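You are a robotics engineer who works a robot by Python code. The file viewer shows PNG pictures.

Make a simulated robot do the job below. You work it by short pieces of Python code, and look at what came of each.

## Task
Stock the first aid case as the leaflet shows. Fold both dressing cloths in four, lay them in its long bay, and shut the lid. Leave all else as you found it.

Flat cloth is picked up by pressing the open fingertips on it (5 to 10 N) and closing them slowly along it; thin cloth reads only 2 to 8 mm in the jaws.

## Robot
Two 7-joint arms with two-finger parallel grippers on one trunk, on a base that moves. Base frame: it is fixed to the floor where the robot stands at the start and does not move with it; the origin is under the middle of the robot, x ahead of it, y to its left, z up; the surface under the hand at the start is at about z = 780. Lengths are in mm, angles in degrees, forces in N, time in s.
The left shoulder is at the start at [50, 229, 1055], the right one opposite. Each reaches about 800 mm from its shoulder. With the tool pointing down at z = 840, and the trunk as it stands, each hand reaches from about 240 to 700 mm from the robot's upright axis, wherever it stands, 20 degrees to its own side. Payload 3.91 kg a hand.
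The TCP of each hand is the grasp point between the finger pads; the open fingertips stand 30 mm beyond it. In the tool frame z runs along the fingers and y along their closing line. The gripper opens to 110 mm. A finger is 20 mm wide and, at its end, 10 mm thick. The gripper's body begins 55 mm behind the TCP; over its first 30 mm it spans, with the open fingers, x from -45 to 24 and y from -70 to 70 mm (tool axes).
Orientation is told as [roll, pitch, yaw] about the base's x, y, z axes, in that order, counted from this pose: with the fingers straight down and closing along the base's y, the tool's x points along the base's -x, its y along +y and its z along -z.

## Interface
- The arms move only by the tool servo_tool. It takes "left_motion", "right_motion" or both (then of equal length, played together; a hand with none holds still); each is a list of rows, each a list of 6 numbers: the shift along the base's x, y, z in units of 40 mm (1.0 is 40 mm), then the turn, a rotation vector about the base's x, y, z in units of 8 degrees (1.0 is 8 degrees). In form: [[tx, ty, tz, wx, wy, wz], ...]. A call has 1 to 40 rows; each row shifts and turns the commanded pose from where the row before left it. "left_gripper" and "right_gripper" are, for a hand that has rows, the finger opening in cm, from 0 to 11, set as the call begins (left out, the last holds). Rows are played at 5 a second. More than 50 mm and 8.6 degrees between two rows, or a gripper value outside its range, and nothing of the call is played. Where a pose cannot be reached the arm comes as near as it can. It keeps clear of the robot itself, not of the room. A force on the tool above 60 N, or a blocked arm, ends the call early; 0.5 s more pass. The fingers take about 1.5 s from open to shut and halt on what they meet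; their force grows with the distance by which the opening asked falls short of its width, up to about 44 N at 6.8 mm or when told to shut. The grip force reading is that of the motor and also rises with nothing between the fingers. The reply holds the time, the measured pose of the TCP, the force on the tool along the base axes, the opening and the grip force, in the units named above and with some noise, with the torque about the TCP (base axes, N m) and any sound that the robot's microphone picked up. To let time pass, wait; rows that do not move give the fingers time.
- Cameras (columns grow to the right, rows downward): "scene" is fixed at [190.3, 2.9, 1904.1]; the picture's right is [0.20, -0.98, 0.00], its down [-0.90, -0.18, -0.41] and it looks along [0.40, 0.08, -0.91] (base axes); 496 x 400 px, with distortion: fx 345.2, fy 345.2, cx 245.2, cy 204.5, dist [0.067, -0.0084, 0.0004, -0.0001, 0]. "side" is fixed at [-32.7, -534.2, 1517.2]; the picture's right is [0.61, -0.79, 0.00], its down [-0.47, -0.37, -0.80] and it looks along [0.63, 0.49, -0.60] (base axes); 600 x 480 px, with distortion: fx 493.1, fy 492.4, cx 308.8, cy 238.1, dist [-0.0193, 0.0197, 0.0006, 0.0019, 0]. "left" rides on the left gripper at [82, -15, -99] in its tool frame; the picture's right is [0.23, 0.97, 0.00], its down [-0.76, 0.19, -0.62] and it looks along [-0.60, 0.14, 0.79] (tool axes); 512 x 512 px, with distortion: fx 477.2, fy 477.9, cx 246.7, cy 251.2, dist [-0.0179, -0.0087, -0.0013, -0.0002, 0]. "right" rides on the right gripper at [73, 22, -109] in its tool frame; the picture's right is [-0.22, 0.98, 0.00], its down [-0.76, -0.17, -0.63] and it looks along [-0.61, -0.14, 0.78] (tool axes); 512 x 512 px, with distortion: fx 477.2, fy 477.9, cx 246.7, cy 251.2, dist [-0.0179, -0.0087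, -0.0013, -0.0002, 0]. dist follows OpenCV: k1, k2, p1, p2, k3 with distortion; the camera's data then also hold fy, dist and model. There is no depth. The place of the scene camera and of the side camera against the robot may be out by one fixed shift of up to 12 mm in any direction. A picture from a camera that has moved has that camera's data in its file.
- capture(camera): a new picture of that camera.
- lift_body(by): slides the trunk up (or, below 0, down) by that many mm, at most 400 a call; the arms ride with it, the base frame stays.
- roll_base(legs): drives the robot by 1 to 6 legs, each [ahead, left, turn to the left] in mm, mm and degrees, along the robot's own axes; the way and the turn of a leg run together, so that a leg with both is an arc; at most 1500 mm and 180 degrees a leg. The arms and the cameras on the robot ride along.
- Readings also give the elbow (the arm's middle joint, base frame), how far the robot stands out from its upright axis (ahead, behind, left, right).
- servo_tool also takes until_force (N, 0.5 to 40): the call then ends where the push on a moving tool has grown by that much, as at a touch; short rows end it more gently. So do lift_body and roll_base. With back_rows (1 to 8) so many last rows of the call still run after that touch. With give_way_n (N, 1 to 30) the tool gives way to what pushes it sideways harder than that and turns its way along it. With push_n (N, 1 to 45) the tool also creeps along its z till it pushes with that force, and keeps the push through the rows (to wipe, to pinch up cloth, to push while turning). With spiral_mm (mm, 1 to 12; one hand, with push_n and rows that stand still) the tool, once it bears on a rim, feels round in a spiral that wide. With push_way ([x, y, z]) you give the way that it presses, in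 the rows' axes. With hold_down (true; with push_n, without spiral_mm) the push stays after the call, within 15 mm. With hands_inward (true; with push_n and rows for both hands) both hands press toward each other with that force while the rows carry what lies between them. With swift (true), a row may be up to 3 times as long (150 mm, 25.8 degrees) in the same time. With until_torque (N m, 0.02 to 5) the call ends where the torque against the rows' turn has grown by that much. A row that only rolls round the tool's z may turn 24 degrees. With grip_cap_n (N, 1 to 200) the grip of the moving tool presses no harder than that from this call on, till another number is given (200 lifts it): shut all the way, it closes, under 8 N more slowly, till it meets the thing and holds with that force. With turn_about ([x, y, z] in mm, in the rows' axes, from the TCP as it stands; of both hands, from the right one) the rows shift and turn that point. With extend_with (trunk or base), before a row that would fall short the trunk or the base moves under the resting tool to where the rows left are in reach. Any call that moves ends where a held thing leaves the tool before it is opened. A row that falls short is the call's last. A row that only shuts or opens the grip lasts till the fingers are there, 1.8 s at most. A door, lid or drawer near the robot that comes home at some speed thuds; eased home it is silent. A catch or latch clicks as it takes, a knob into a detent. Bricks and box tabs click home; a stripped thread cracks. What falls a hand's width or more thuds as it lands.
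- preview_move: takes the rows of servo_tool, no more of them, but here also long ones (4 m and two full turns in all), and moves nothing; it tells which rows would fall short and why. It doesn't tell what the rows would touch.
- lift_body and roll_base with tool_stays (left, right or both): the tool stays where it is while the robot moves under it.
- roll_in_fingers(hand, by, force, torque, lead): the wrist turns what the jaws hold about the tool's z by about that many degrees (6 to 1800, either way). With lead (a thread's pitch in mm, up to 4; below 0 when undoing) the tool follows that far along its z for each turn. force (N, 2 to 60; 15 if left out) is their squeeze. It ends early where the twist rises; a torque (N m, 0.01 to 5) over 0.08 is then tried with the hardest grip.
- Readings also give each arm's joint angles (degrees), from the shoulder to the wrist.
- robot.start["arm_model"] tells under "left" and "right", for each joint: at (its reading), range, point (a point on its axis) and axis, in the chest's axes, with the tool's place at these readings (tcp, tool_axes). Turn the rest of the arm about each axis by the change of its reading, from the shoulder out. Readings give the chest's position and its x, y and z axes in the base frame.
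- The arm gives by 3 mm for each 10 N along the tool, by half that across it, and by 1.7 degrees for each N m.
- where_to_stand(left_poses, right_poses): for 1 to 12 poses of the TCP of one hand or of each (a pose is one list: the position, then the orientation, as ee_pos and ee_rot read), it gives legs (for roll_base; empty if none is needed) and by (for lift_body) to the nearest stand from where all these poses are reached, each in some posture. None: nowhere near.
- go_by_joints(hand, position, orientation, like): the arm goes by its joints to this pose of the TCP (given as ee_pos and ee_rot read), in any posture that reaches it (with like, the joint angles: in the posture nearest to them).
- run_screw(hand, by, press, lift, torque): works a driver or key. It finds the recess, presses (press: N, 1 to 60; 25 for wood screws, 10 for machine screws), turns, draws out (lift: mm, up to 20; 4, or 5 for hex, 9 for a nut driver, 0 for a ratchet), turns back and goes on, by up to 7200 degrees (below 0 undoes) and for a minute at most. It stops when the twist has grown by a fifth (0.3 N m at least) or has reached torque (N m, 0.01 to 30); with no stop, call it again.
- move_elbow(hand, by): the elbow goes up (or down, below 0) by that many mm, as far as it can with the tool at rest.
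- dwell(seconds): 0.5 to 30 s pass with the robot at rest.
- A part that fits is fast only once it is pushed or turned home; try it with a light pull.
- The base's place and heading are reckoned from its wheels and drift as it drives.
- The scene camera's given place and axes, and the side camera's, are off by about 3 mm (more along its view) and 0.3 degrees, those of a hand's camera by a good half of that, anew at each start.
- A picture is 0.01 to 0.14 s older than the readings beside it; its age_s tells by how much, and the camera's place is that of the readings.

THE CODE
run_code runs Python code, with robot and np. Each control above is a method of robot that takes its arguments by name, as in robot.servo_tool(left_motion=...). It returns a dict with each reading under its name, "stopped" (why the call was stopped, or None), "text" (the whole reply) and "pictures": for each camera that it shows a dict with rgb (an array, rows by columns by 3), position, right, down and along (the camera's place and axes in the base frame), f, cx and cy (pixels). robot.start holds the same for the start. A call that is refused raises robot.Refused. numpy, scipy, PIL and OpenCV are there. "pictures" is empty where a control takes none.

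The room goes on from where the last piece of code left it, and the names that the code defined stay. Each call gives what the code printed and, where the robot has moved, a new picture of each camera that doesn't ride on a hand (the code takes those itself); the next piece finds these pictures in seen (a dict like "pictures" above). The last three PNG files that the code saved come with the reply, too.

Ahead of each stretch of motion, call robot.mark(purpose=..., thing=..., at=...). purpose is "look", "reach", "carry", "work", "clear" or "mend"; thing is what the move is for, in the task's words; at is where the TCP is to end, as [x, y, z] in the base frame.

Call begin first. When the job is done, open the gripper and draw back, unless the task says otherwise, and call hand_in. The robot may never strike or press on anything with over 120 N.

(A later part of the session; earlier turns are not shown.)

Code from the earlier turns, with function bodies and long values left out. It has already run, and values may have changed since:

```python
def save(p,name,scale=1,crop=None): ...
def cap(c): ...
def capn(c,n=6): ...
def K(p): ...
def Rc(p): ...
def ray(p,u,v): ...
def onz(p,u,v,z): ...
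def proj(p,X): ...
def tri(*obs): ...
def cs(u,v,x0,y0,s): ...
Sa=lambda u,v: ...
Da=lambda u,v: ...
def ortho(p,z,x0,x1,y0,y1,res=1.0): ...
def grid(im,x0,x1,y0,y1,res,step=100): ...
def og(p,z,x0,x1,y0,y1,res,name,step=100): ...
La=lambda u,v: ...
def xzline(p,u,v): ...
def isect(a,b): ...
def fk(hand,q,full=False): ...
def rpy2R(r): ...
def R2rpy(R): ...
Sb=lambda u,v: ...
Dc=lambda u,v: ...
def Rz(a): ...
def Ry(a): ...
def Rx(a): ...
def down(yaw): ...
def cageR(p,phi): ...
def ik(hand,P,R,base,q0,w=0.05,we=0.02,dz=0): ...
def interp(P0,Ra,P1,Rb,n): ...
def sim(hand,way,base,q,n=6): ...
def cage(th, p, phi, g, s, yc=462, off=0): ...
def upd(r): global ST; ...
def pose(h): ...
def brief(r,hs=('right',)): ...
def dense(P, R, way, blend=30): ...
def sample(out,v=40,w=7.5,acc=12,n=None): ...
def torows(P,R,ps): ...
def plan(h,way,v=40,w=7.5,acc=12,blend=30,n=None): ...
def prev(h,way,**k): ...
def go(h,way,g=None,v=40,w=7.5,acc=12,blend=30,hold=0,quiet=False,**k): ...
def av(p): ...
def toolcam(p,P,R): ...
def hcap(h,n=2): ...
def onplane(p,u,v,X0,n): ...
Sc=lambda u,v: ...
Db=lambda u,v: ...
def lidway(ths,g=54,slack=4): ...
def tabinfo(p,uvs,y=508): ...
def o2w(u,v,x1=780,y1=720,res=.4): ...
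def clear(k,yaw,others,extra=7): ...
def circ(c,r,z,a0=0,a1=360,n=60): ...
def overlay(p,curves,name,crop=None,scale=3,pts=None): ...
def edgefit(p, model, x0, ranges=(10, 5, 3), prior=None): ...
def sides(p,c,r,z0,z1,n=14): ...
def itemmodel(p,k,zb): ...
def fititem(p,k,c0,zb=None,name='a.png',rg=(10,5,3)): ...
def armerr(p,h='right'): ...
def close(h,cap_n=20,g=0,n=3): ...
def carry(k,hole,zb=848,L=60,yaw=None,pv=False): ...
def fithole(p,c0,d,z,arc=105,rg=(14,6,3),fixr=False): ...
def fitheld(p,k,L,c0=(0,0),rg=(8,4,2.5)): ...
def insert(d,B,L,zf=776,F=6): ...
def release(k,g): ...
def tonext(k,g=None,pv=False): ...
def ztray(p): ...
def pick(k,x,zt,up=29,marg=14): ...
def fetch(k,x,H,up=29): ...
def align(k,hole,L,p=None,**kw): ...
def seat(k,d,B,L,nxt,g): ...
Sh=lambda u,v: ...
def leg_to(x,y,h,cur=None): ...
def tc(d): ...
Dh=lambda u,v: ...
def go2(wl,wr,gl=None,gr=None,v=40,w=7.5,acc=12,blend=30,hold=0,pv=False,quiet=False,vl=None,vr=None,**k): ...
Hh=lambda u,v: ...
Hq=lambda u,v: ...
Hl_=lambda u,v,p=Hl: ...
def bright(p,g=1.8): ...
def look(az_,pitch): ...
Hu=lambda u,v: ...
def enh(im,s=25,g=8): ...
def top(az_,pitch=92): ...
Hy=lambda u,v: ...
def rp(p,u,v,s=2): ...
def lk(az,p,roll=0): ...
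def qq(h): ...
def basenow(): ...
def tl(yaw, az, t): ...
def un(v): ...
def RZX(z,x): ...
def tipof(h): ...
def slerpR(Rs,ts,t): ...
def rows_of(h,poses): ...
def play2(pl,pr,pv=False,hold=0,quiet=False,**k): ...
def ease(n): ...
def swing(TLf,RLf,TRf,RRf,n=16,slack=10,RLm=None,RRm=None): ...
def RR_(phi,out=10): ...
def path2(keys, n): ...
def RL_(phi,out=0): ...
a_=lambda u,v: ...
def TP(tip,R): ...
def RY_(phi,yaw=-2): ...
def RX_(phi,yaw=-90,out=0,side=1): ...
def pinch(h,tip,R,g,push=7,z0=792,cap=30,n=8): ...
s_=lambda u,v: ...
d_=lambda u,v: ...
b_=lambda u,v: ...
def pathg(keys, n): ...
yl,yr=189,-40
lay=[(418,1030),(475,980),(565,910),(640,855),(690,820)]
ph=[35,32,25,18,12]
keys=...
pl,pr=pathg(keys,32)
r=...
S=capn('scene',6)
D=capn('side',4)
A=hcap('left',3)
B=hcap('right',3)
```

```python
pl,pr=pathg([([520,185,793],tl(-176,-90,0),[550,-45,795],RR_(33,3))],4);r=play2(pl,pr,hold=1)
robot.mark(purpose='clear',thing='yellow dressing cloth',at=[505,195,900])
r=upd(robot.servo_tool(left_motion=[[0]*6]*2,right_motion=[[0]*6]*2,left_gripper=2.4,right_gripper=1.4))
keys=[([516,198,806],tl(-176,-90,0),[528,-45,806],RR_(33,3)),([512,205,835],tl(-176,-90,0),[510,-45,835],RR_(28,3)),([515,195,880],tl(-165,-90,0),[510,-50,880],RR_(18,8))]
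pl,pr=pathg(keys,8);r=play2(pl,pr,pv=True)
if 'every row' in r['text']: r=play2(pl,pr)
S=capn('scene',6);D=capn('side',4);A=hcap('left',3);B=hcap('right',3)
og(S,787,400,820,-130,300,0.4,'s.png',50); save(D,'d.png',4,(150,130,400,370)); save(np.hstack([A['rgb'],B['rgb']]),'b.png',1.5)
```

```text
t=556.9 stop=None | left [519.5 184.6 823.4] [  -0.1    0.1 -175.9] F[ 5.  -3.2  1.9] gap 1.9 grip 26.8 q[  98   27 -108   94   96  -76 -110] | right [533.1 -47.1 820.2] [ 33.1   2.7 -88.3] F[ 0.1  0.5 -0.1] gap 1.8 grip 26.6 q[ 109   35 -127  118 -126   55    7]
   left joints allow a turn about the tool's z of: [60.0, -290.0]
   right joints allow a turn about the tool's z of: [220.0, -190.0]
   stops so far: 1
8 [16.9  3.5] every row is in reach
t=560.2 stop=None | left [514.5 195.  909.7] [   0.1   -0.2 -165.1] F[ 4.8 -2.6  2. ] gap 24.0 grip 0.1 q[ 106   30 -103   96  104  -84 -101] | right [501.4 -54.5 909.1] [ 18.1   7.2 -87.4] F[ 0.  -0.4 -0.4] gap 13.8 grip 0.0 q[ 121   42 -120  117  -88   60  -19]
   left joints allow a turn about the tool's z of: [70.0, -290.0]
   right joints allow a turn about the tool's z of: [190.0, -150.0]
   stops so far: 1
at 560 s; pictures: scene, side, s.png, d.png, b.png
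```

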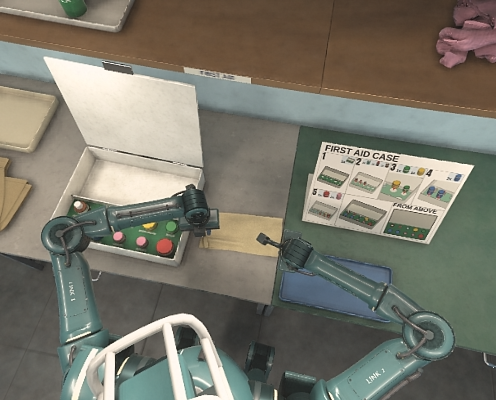

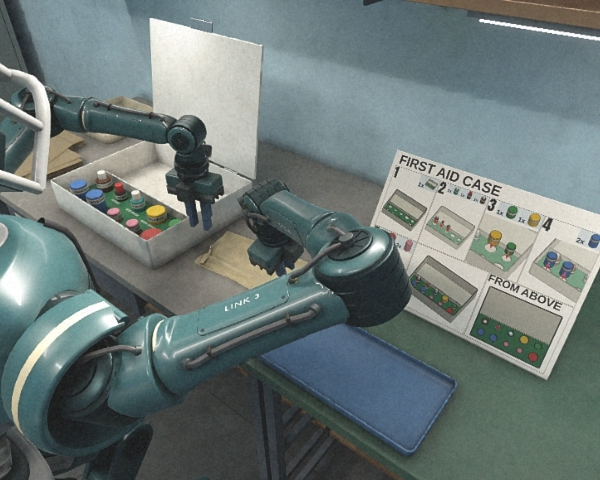

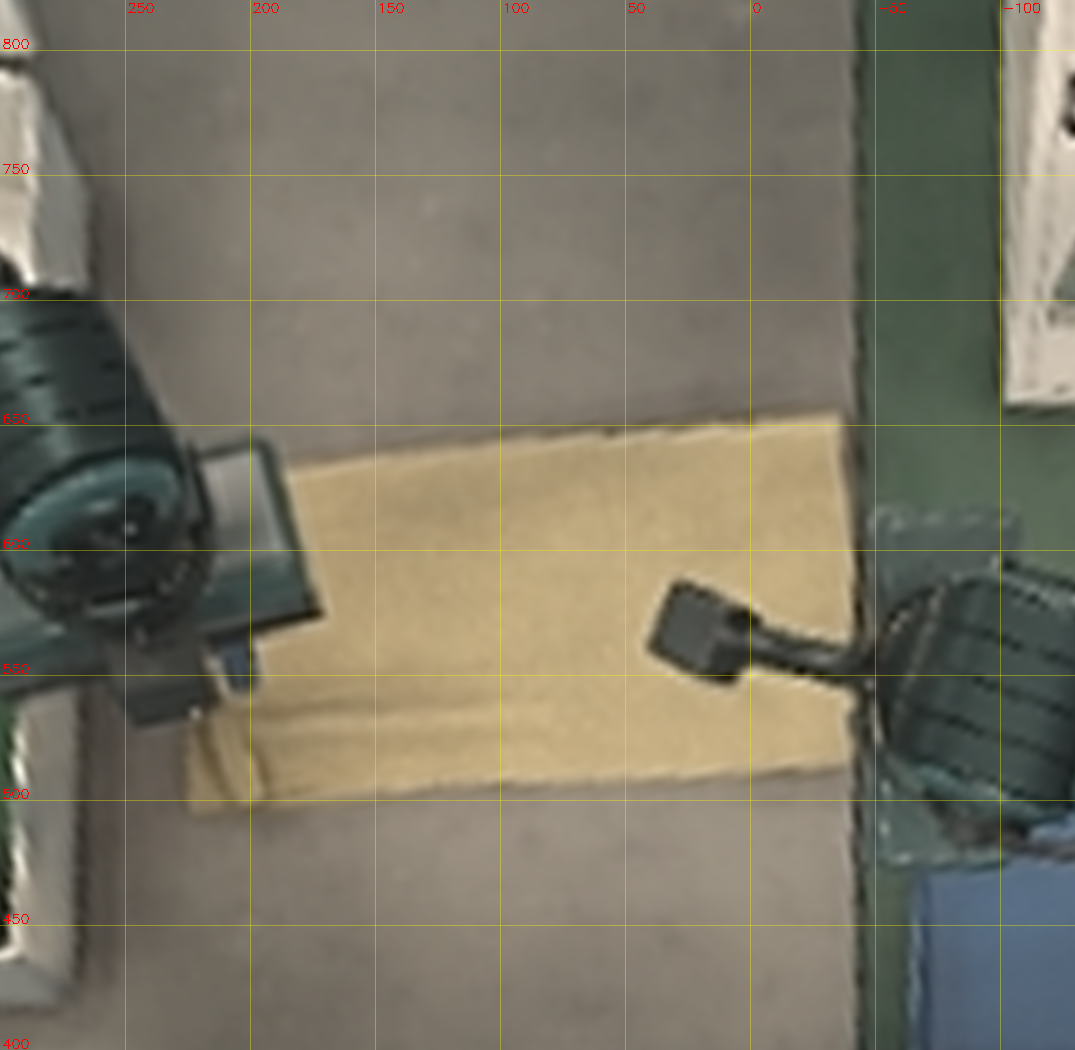

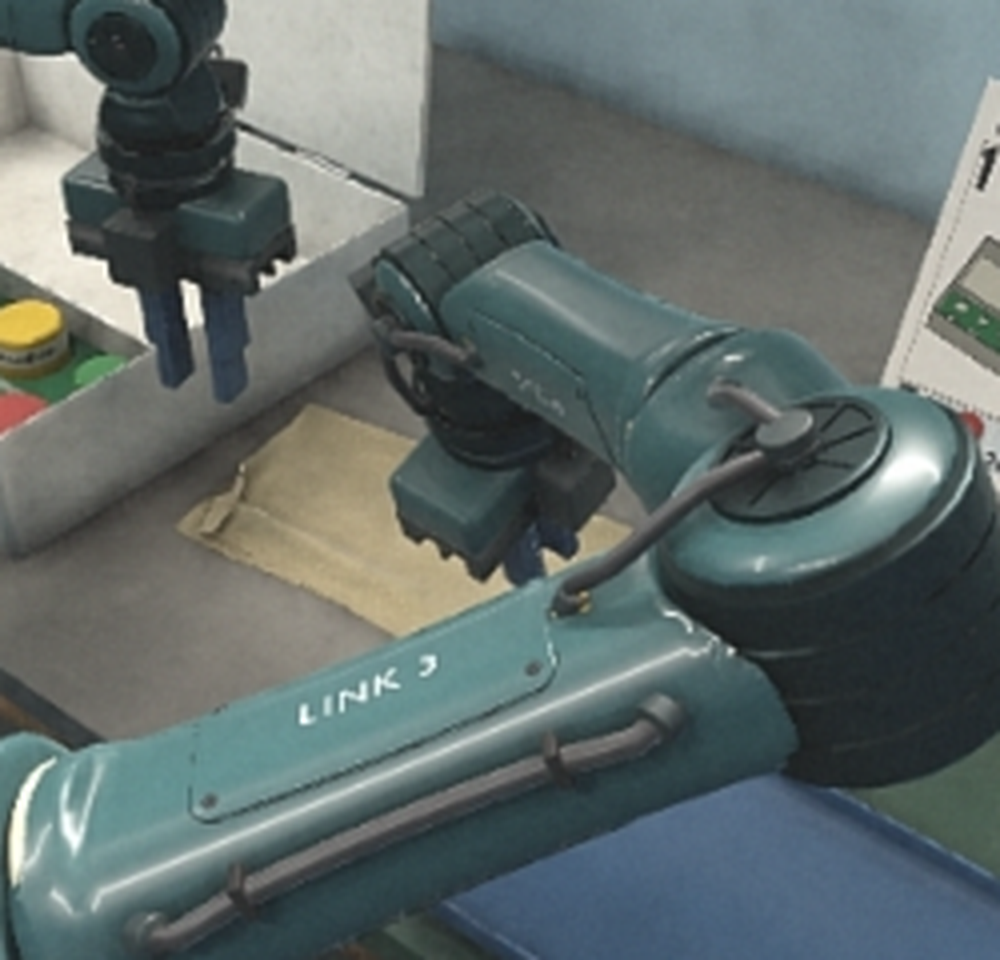

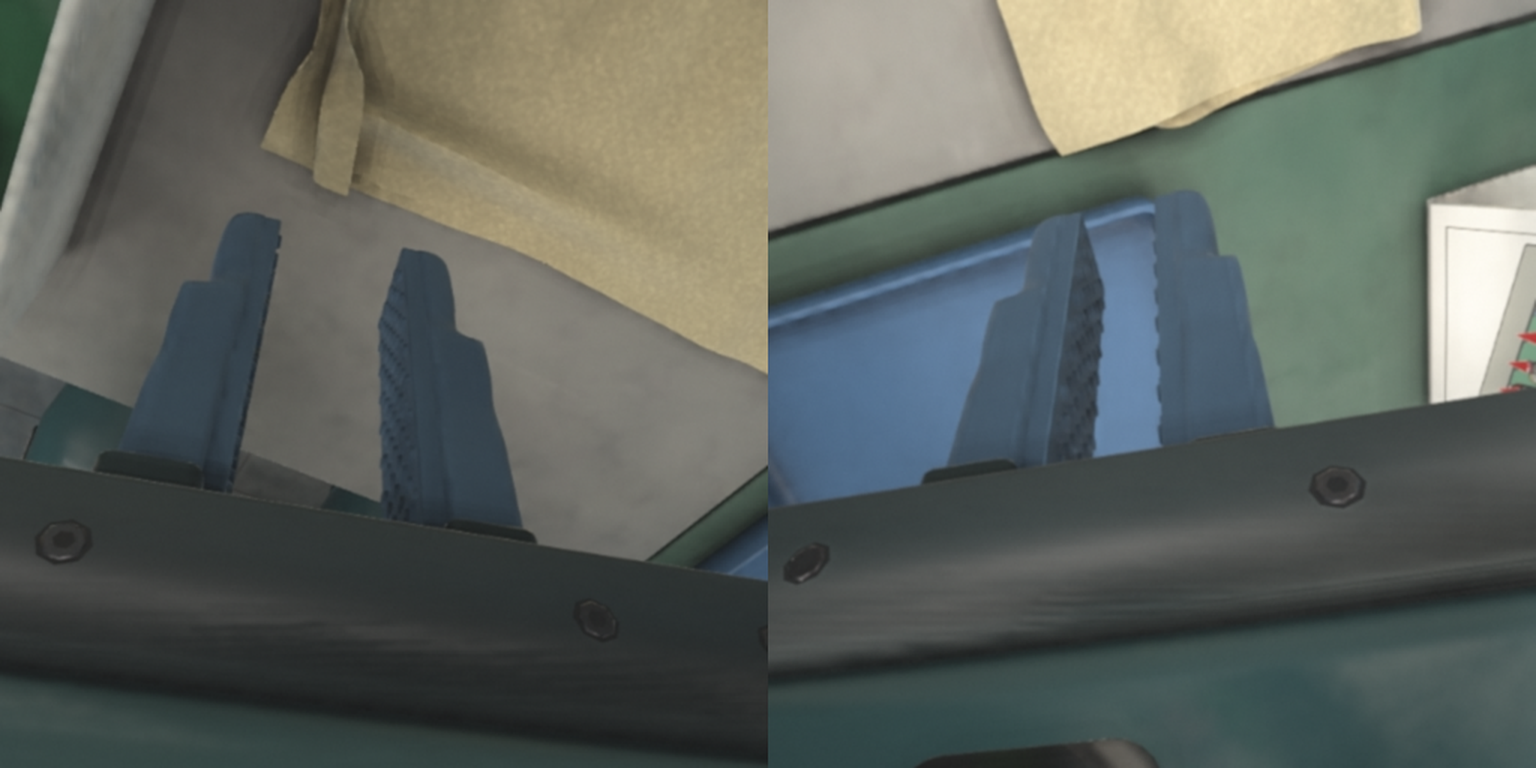

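```python
a_=lambda u,v:(A,)+cs(u,v,0,0,1.5)
b_=lambda u,v:(B,)+cs(u-768,v,0,0,1.5)
print('lip',onz(*a_(348,195),790),onz(*a_(314,182),788),onz(*a_(360,90),790),'corner',onz(*a_(262,148),782))
print('right edge',onz(*b_(1062,155),784),onz(*b_(1240,100),784),onz(*b_(1420,31),785))
robot.mark(purpose='work',thing='yellow dressing cloth, curled corner',at=[512,222,816])
wl=[TP([513,165,830],tl(-100,0,0))+(15,),TP([512,165,788],tl(-88,0,0))]
wr=[(np.array([470,-150,960.]),tl(-90,60,20),40),(np.array([430,-300,1000.]),tl(-100,45,25))]
r=go2(wl,wr,gl=3,gr=34)
r=go('left',[TP([510,185,786],tl(-88,0,0))+(4,),TP([508,214,786],tl(-88,0,0))+(4,),TP([508,216,815],tl(-88,0,0))+(10,),TP([540,150,860],tl(-60,0,0))+(40,),TP([584,-32,822],down(5))],v=22,g=3,hold=1)
A=hcap('left',3);S=capn('scene',4);D=capn('side',4)
og(A,783,520,680,-110,30,0.2,'o.png',10);og(S,787,450,720,-130,300,0.4,'s.png',50); save(D,'d.png',6,(180,200,340,330))
```

```text
lip [493.5 184.3 790. ] [491.3 195.8 788. ] [524.9 196.8 790. ] corner [491.1 215.  782. ]
right edge [514.3 -50.1 784. ] [577.8 -49.  784. ] [646.4 -43.2 785. ]
t=563.9 stop=None | left [512.4 164.9 818.4] [ -0.2   0.3 -88. ] F[ 3.1 -1.5  1.2] gap 1.9 grip 0.1 q[ 101   23 -113   94   99  -72  -20] | right [ 429.8 -299.4  999.7] [ 14.8  20.5 -97.3] F[-0.2 -0.3  0.3] gap 33.8 grip 0.0 q[ 134   91 -111  113  -72   88  -55]
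   left joints allow a turn about the tool's z of: [150.0, -200.0]
   right joints allow a turn about the tool's z of: [220.0, -110.0]
   stops so far: 1
t=568.2 stop=None | left [582.8 -32.1 851.6] [0.  0.  5.1] F[-1.3  0.9 -0.8] gap 1.9 grip 0.0 q[  96  -21 -112   32  113  -82   56]
   left joints allow a turn about the tool's z of: [230.0, -110.0]
   stops so far: 1
at 568 s; pictures: scene, side, o.png, s.png, d.png
```

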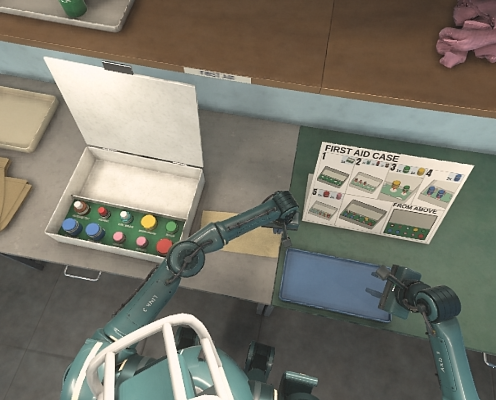

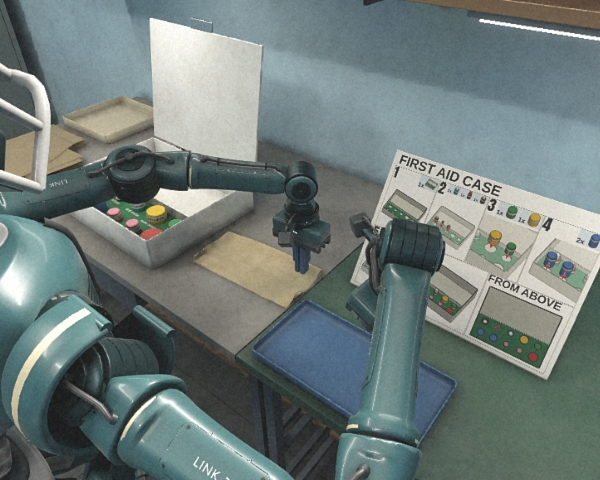

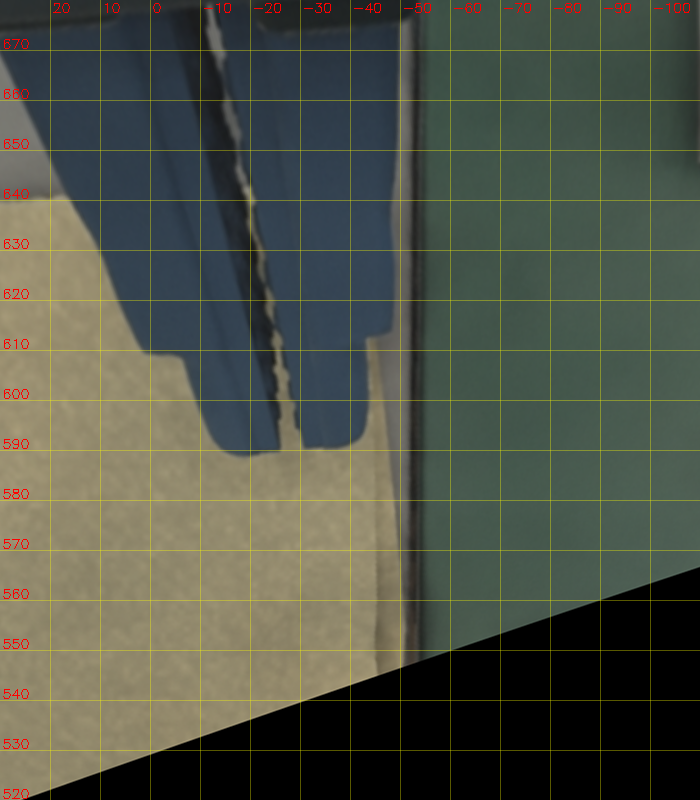

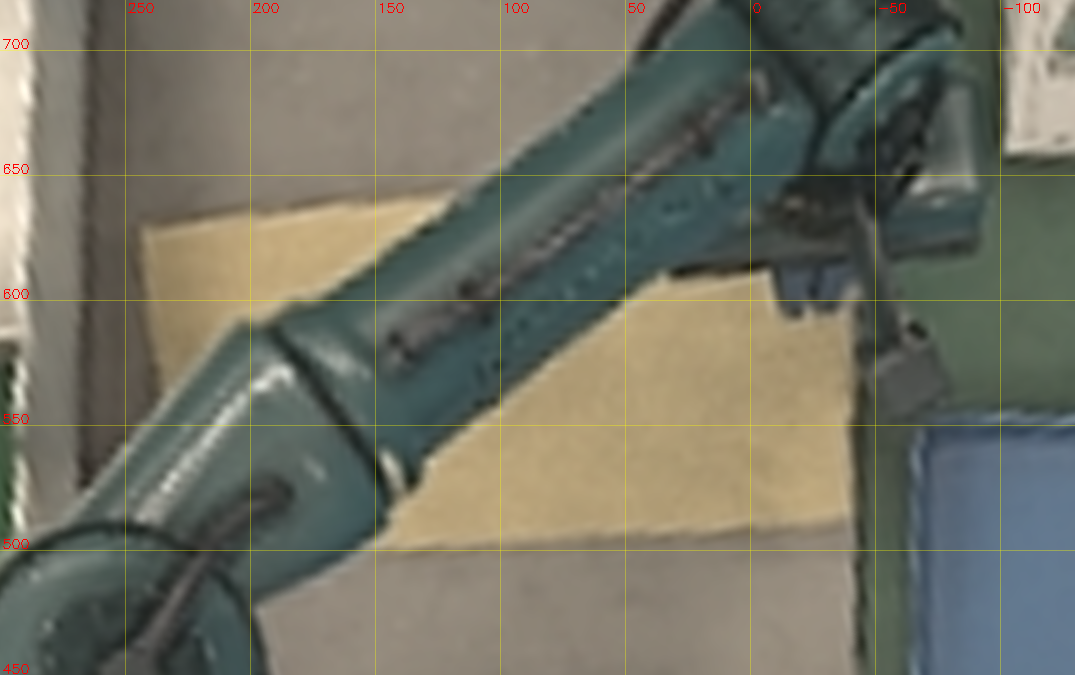

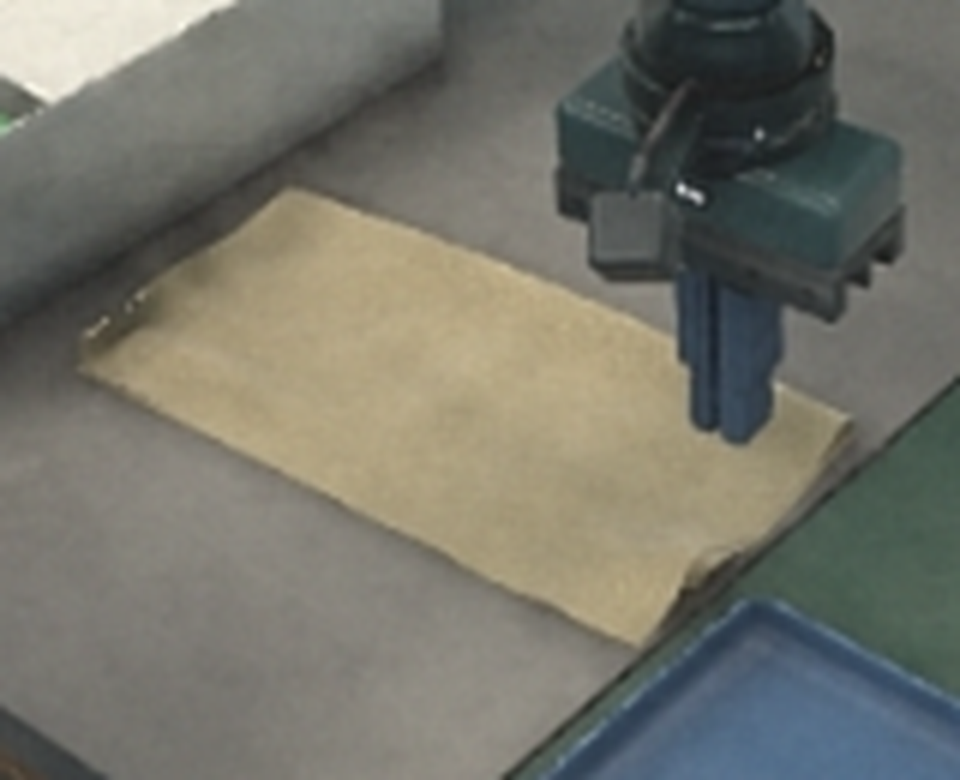

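```python
R=down(5)
prev('left',[TP([578,-34.5,780],R)])
robot.mark(purpose='reach',thing='yellow dressing cloth, short edge',at=[578,-34,812])
r=upd(robot.servo_tool(left_motion=[[-0.05,0,0,0,0,0],[-0.05,0,0,0,0,0]],left_gripper=3.5))
r=pinch('left',[578,-34.3],R,35)
A=hcap('left',3);save(np.rot90(A['rgb'],2).copy(),'a.png',2)
```

```text
4 every row is in reach
touch [577.4 -34.2 780.5]
[-0.5, -0.7, 8.5] [0.22, 0.03, 0.01]
5.5
t=576.5 stop=None | left [577.8 -34.5 810.5] [ 0.2 -0.3  4.9] F[ 0.  -0.5  5.8] gap 3.8 grip 37.0 q[  92  -22 -115   32  113  -78   56]
   left joints allow a turn about the tool's z of: [230.0, -110.0]
   stops so far: 1
at 577 s; pictures: scene, side, a.png
```

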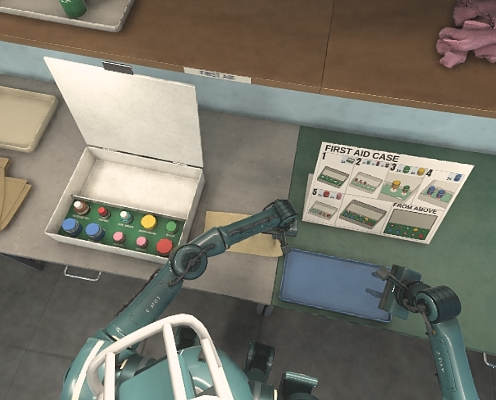

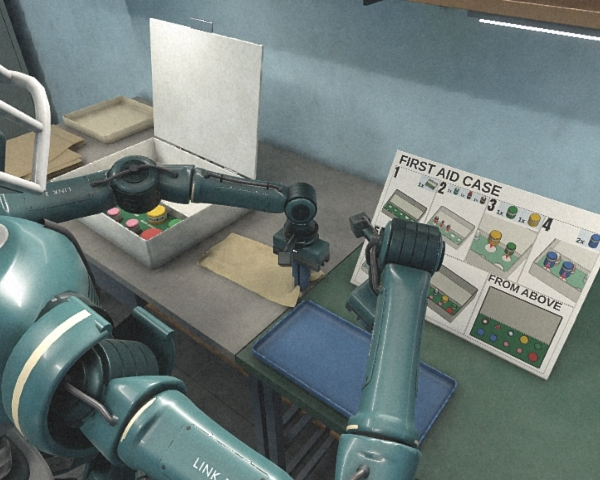

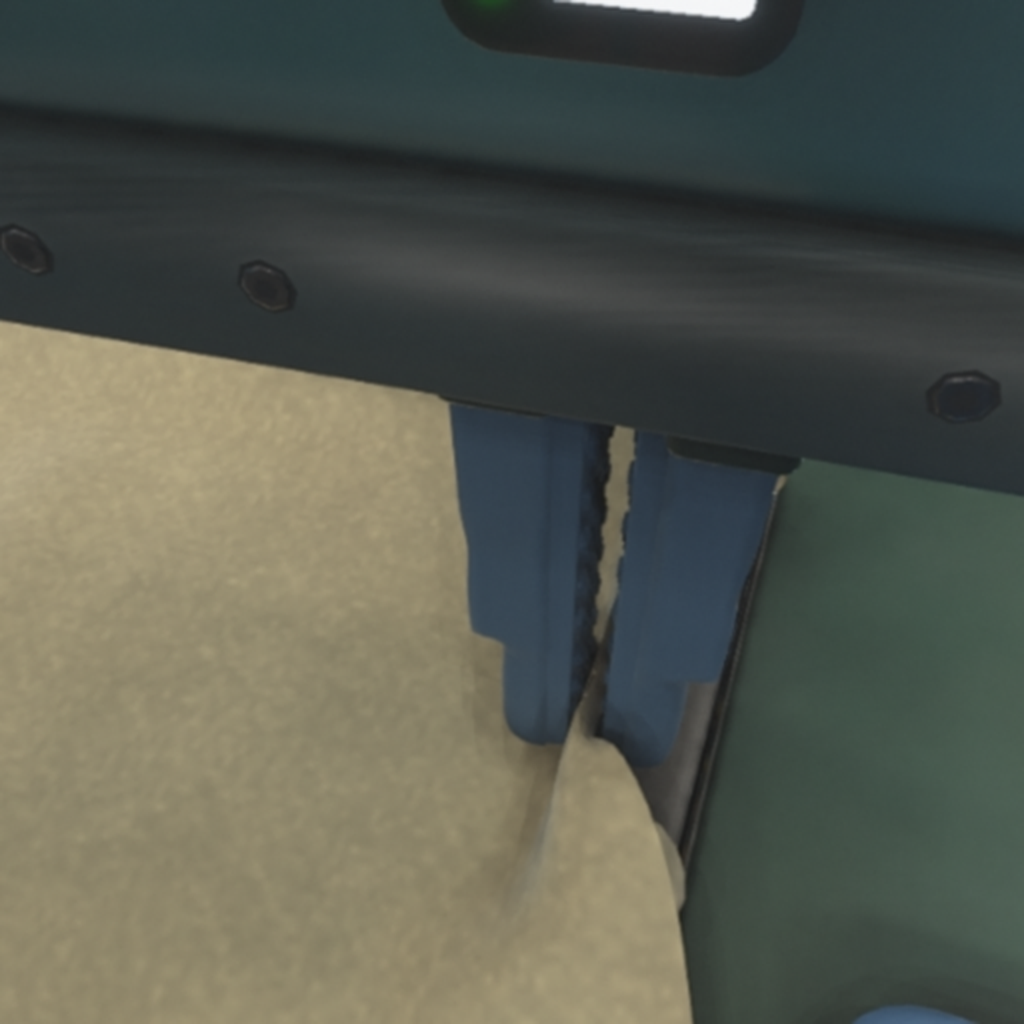

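```python
import inspect
S=capn('scene',3); D=capn('side',3)
og(S,787,400,760,-150,300,0.5,'a.png',50)
save(D,'b.png',2)
print(pose('left'))
```

```text
(array([577.8, -34.5, 810.5]), array([[-1. , -0.1,  0. ],
       [-0.1,  1. ,  0. ],
       [-0. ,  0. , -1. ]]))
at 577 s; pictures: a.png, b.png
```

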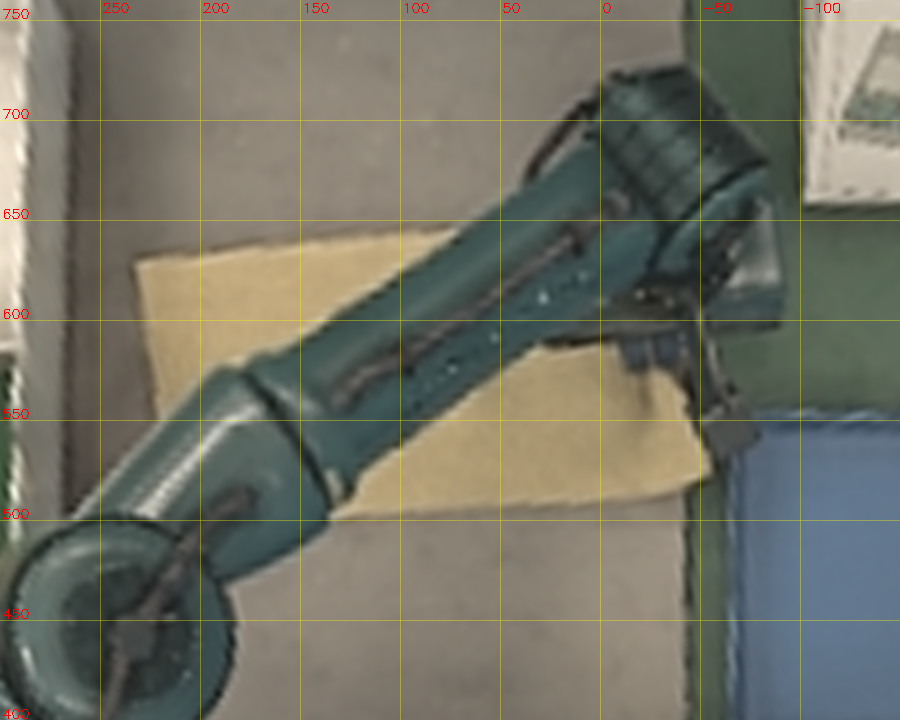

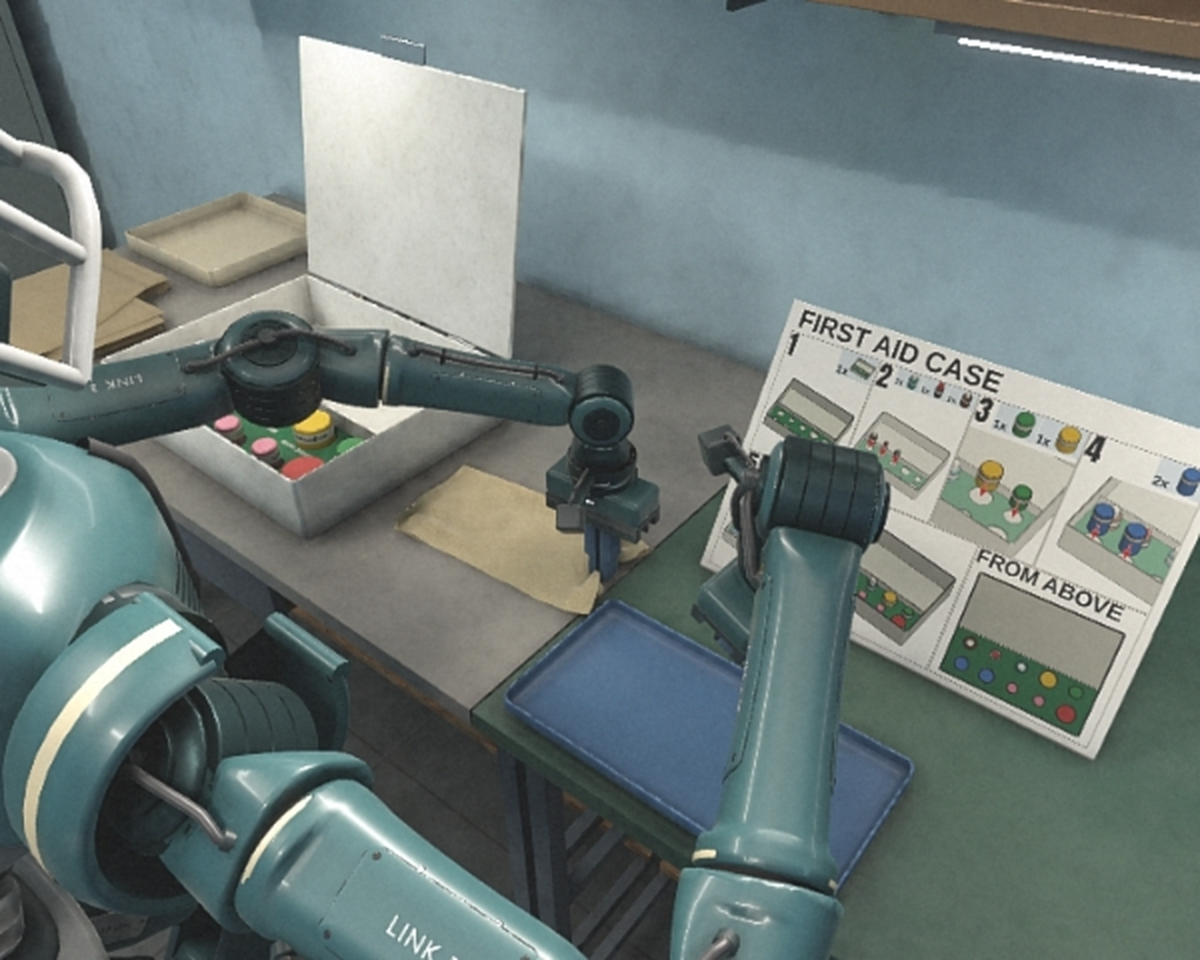

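```python
way=[TP([576,-42,805],RY_(4,4))+(10,),TP([569,-80,832],RY_(12,2))]
r=prev('left',way,v=14)
if 'every row' in r['text']:
    robot.mark(purpose='work',thing='yellow dressing cloth, second fold',at=list(way[-1][0]))
    go('left',way,v=14)
    S=capn('scene',3); D=capn('side',3)
    og(S,787,400,760,-150,300,0.5,'a.png',50)
    save(D,'b.png',5,(180,200,380,340))
    save(capn('left',2),'c.png',1.5)
```

```text
6 every row is in reach
t=578.2 stop=None | left [568.6 -74.  858.6] [-12.1   0.4   1.7] F[ 0.5 -0.2 -0.2] gap 3.4 grip 25.3 q[  96  -18 -107   40  115  -73   56]
   left joints allow a turn about the tool's z of: [230.0, -120.0]
   stops so far: 1
at 578 s; pictures: scene, side, a.png, b.png, c.png
```

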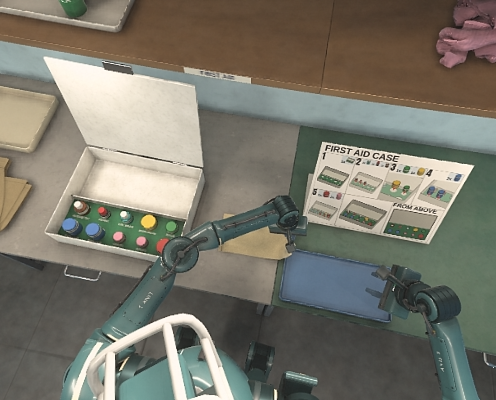

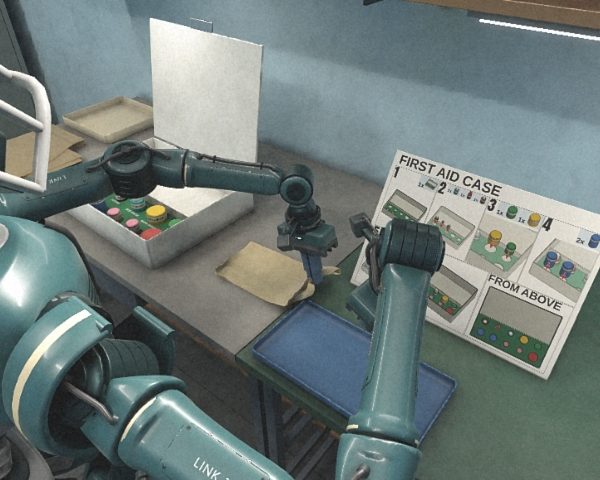

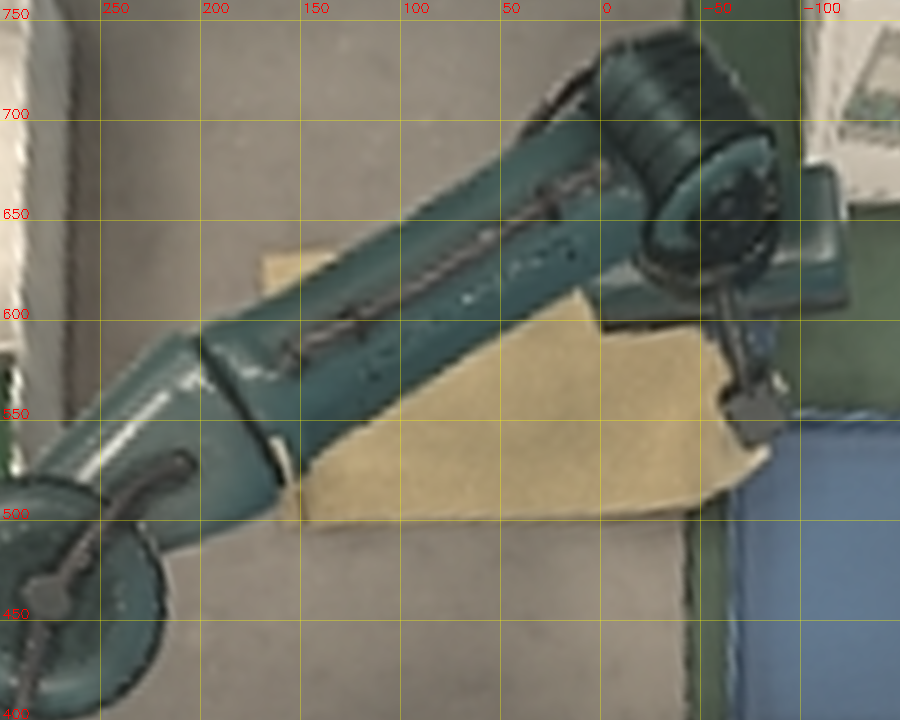

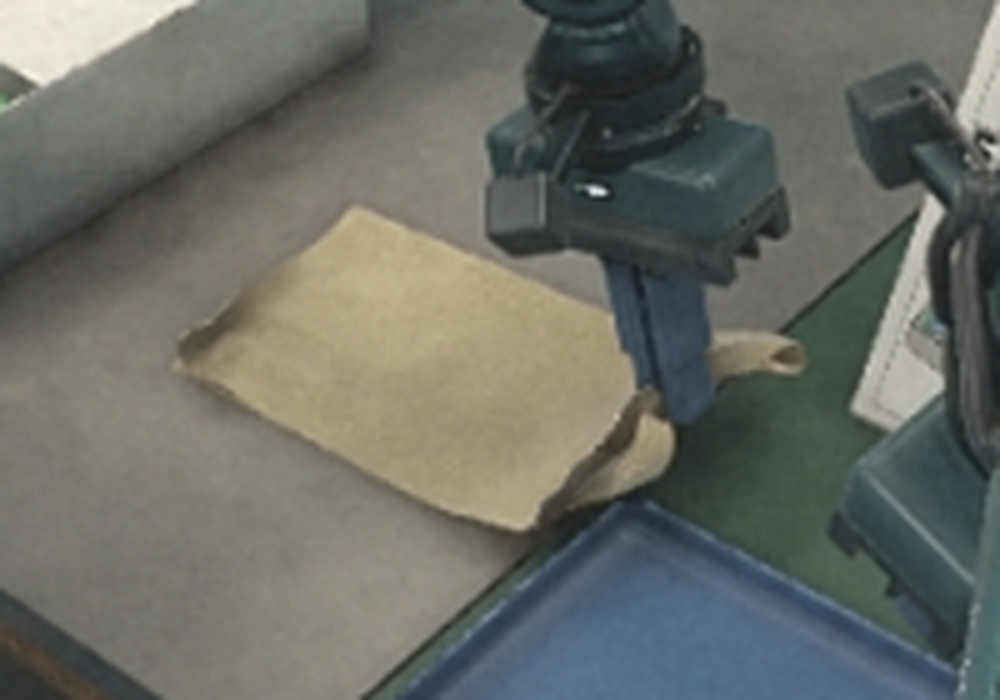

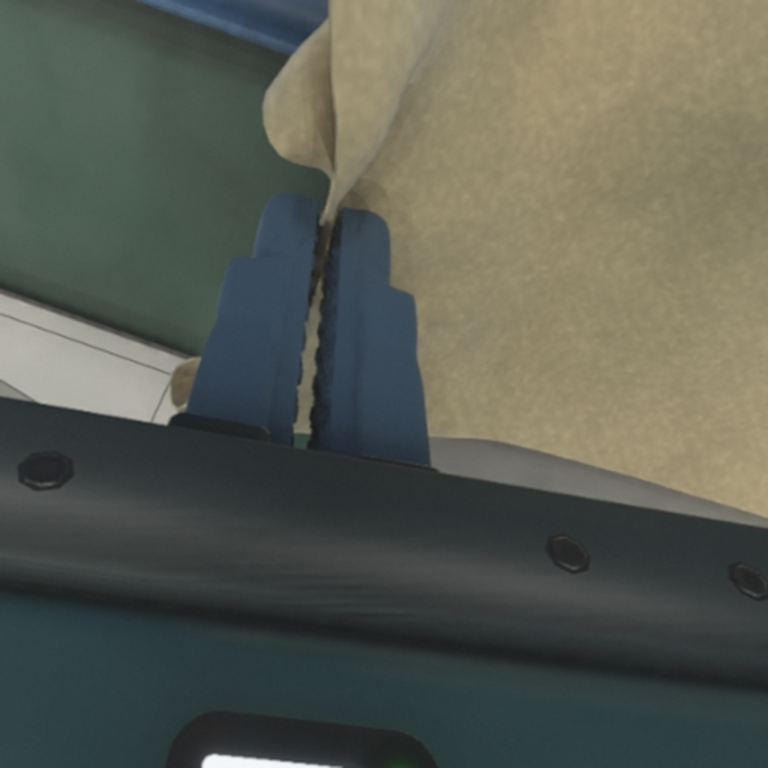

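```python
way=[TP([568,-48,870],RY_(12,2))+(25,),TP([567,15,892],RY_(16,3))+(25,),TP([566,70,872],RY_(22,4))]
r=prev('left',way,v=16)
if 'every row' in r['text']:
    robot.mark(purpose='work',thing='yellow dressing cloth, second fold',at=list(TP([565,117,800],RY_(26,4))[0]))
    go('left',way,v=16)
    S=capn('scene',3); D=capn('side',3)
    og(S,787,400,760,-150,300,0.5,'a.png',50)
    save(D,'b.png',5,(180,200,380,340))
    save(capn('left',2),'c.png',1.5)
```

```text
13 every row is in reach
t=581.2 stop=None | left [566.2  81.3 899.1] [-21.9   1.7   3.9] F[ 0.6 -0.1 -0.2] gap 3.4 grip 25.8 q[ 102   18 -104   79  116  -64   58]
   left joints allow a turn about the tool's z of: [230.0, -130.0]
   stops so far: 1
at 582 s; pictures: scene, side, a.png, b.png, c.png
```

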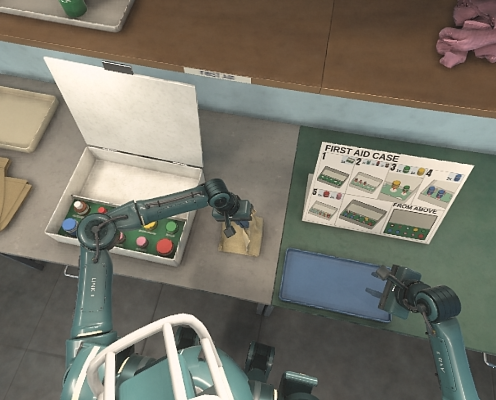

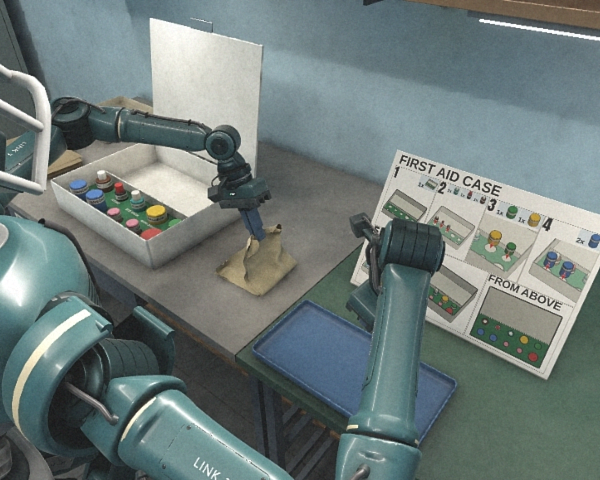

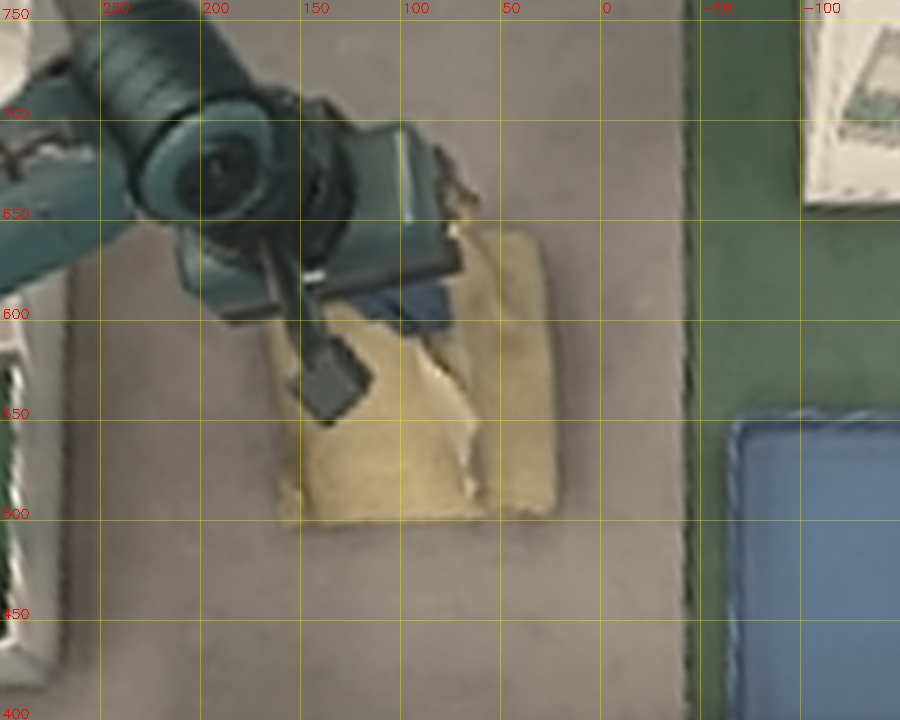

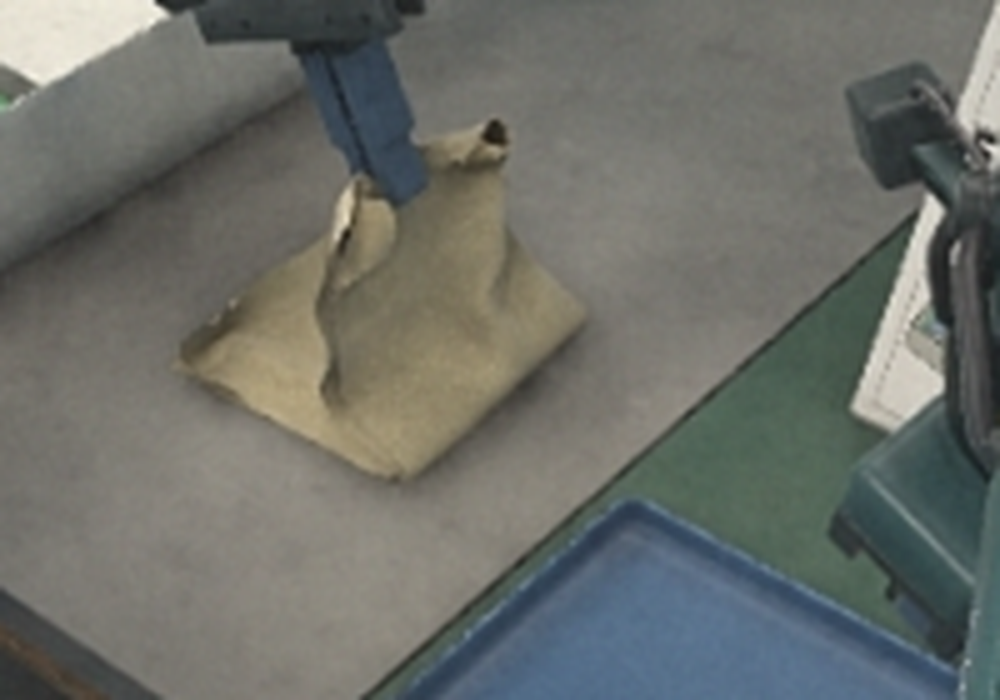

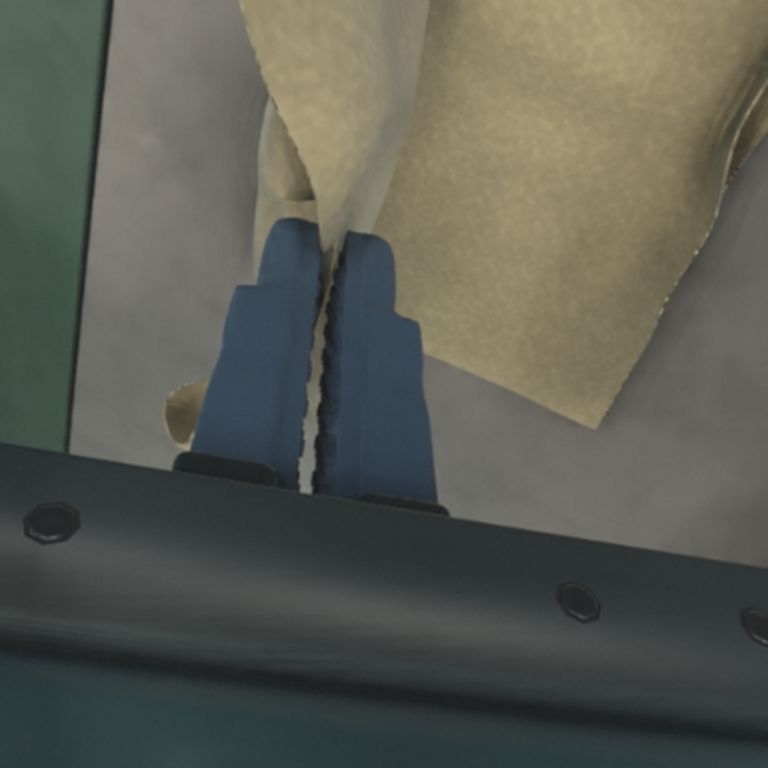

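```python
way=[TP([565.5,104,842],RY_(25,4))+(20,),TP([565,121,801],RY_(27,4))]
r=prev('left',way,v=12)
if 'every row' in r['text']:
    go('left',way,v=12)
    S=capn('scene',3); D=capn('side',3)
    og(S,787,400,760,-150,300,0.5,'a.png',50)
    save(D,'b.png',5,(180,200,380,340))
    save(capn('left',2),'c.png',1.5)
```

```text
9 every row is in reach
t=583.8 stop=None | left [565.  135.  827.8] [-26.8   1.8   3.7] F[ 0.9  0.3 -0.3] gap 3.4 grip 25.9 q[  94   28 -106   84  114  -55   51]
   left joints allow a turn about the tool's z of: [220.0, -150.0]
   stops so far: 1
at 584 s; pictures: scene, side, a.png, b.png, c.png
```

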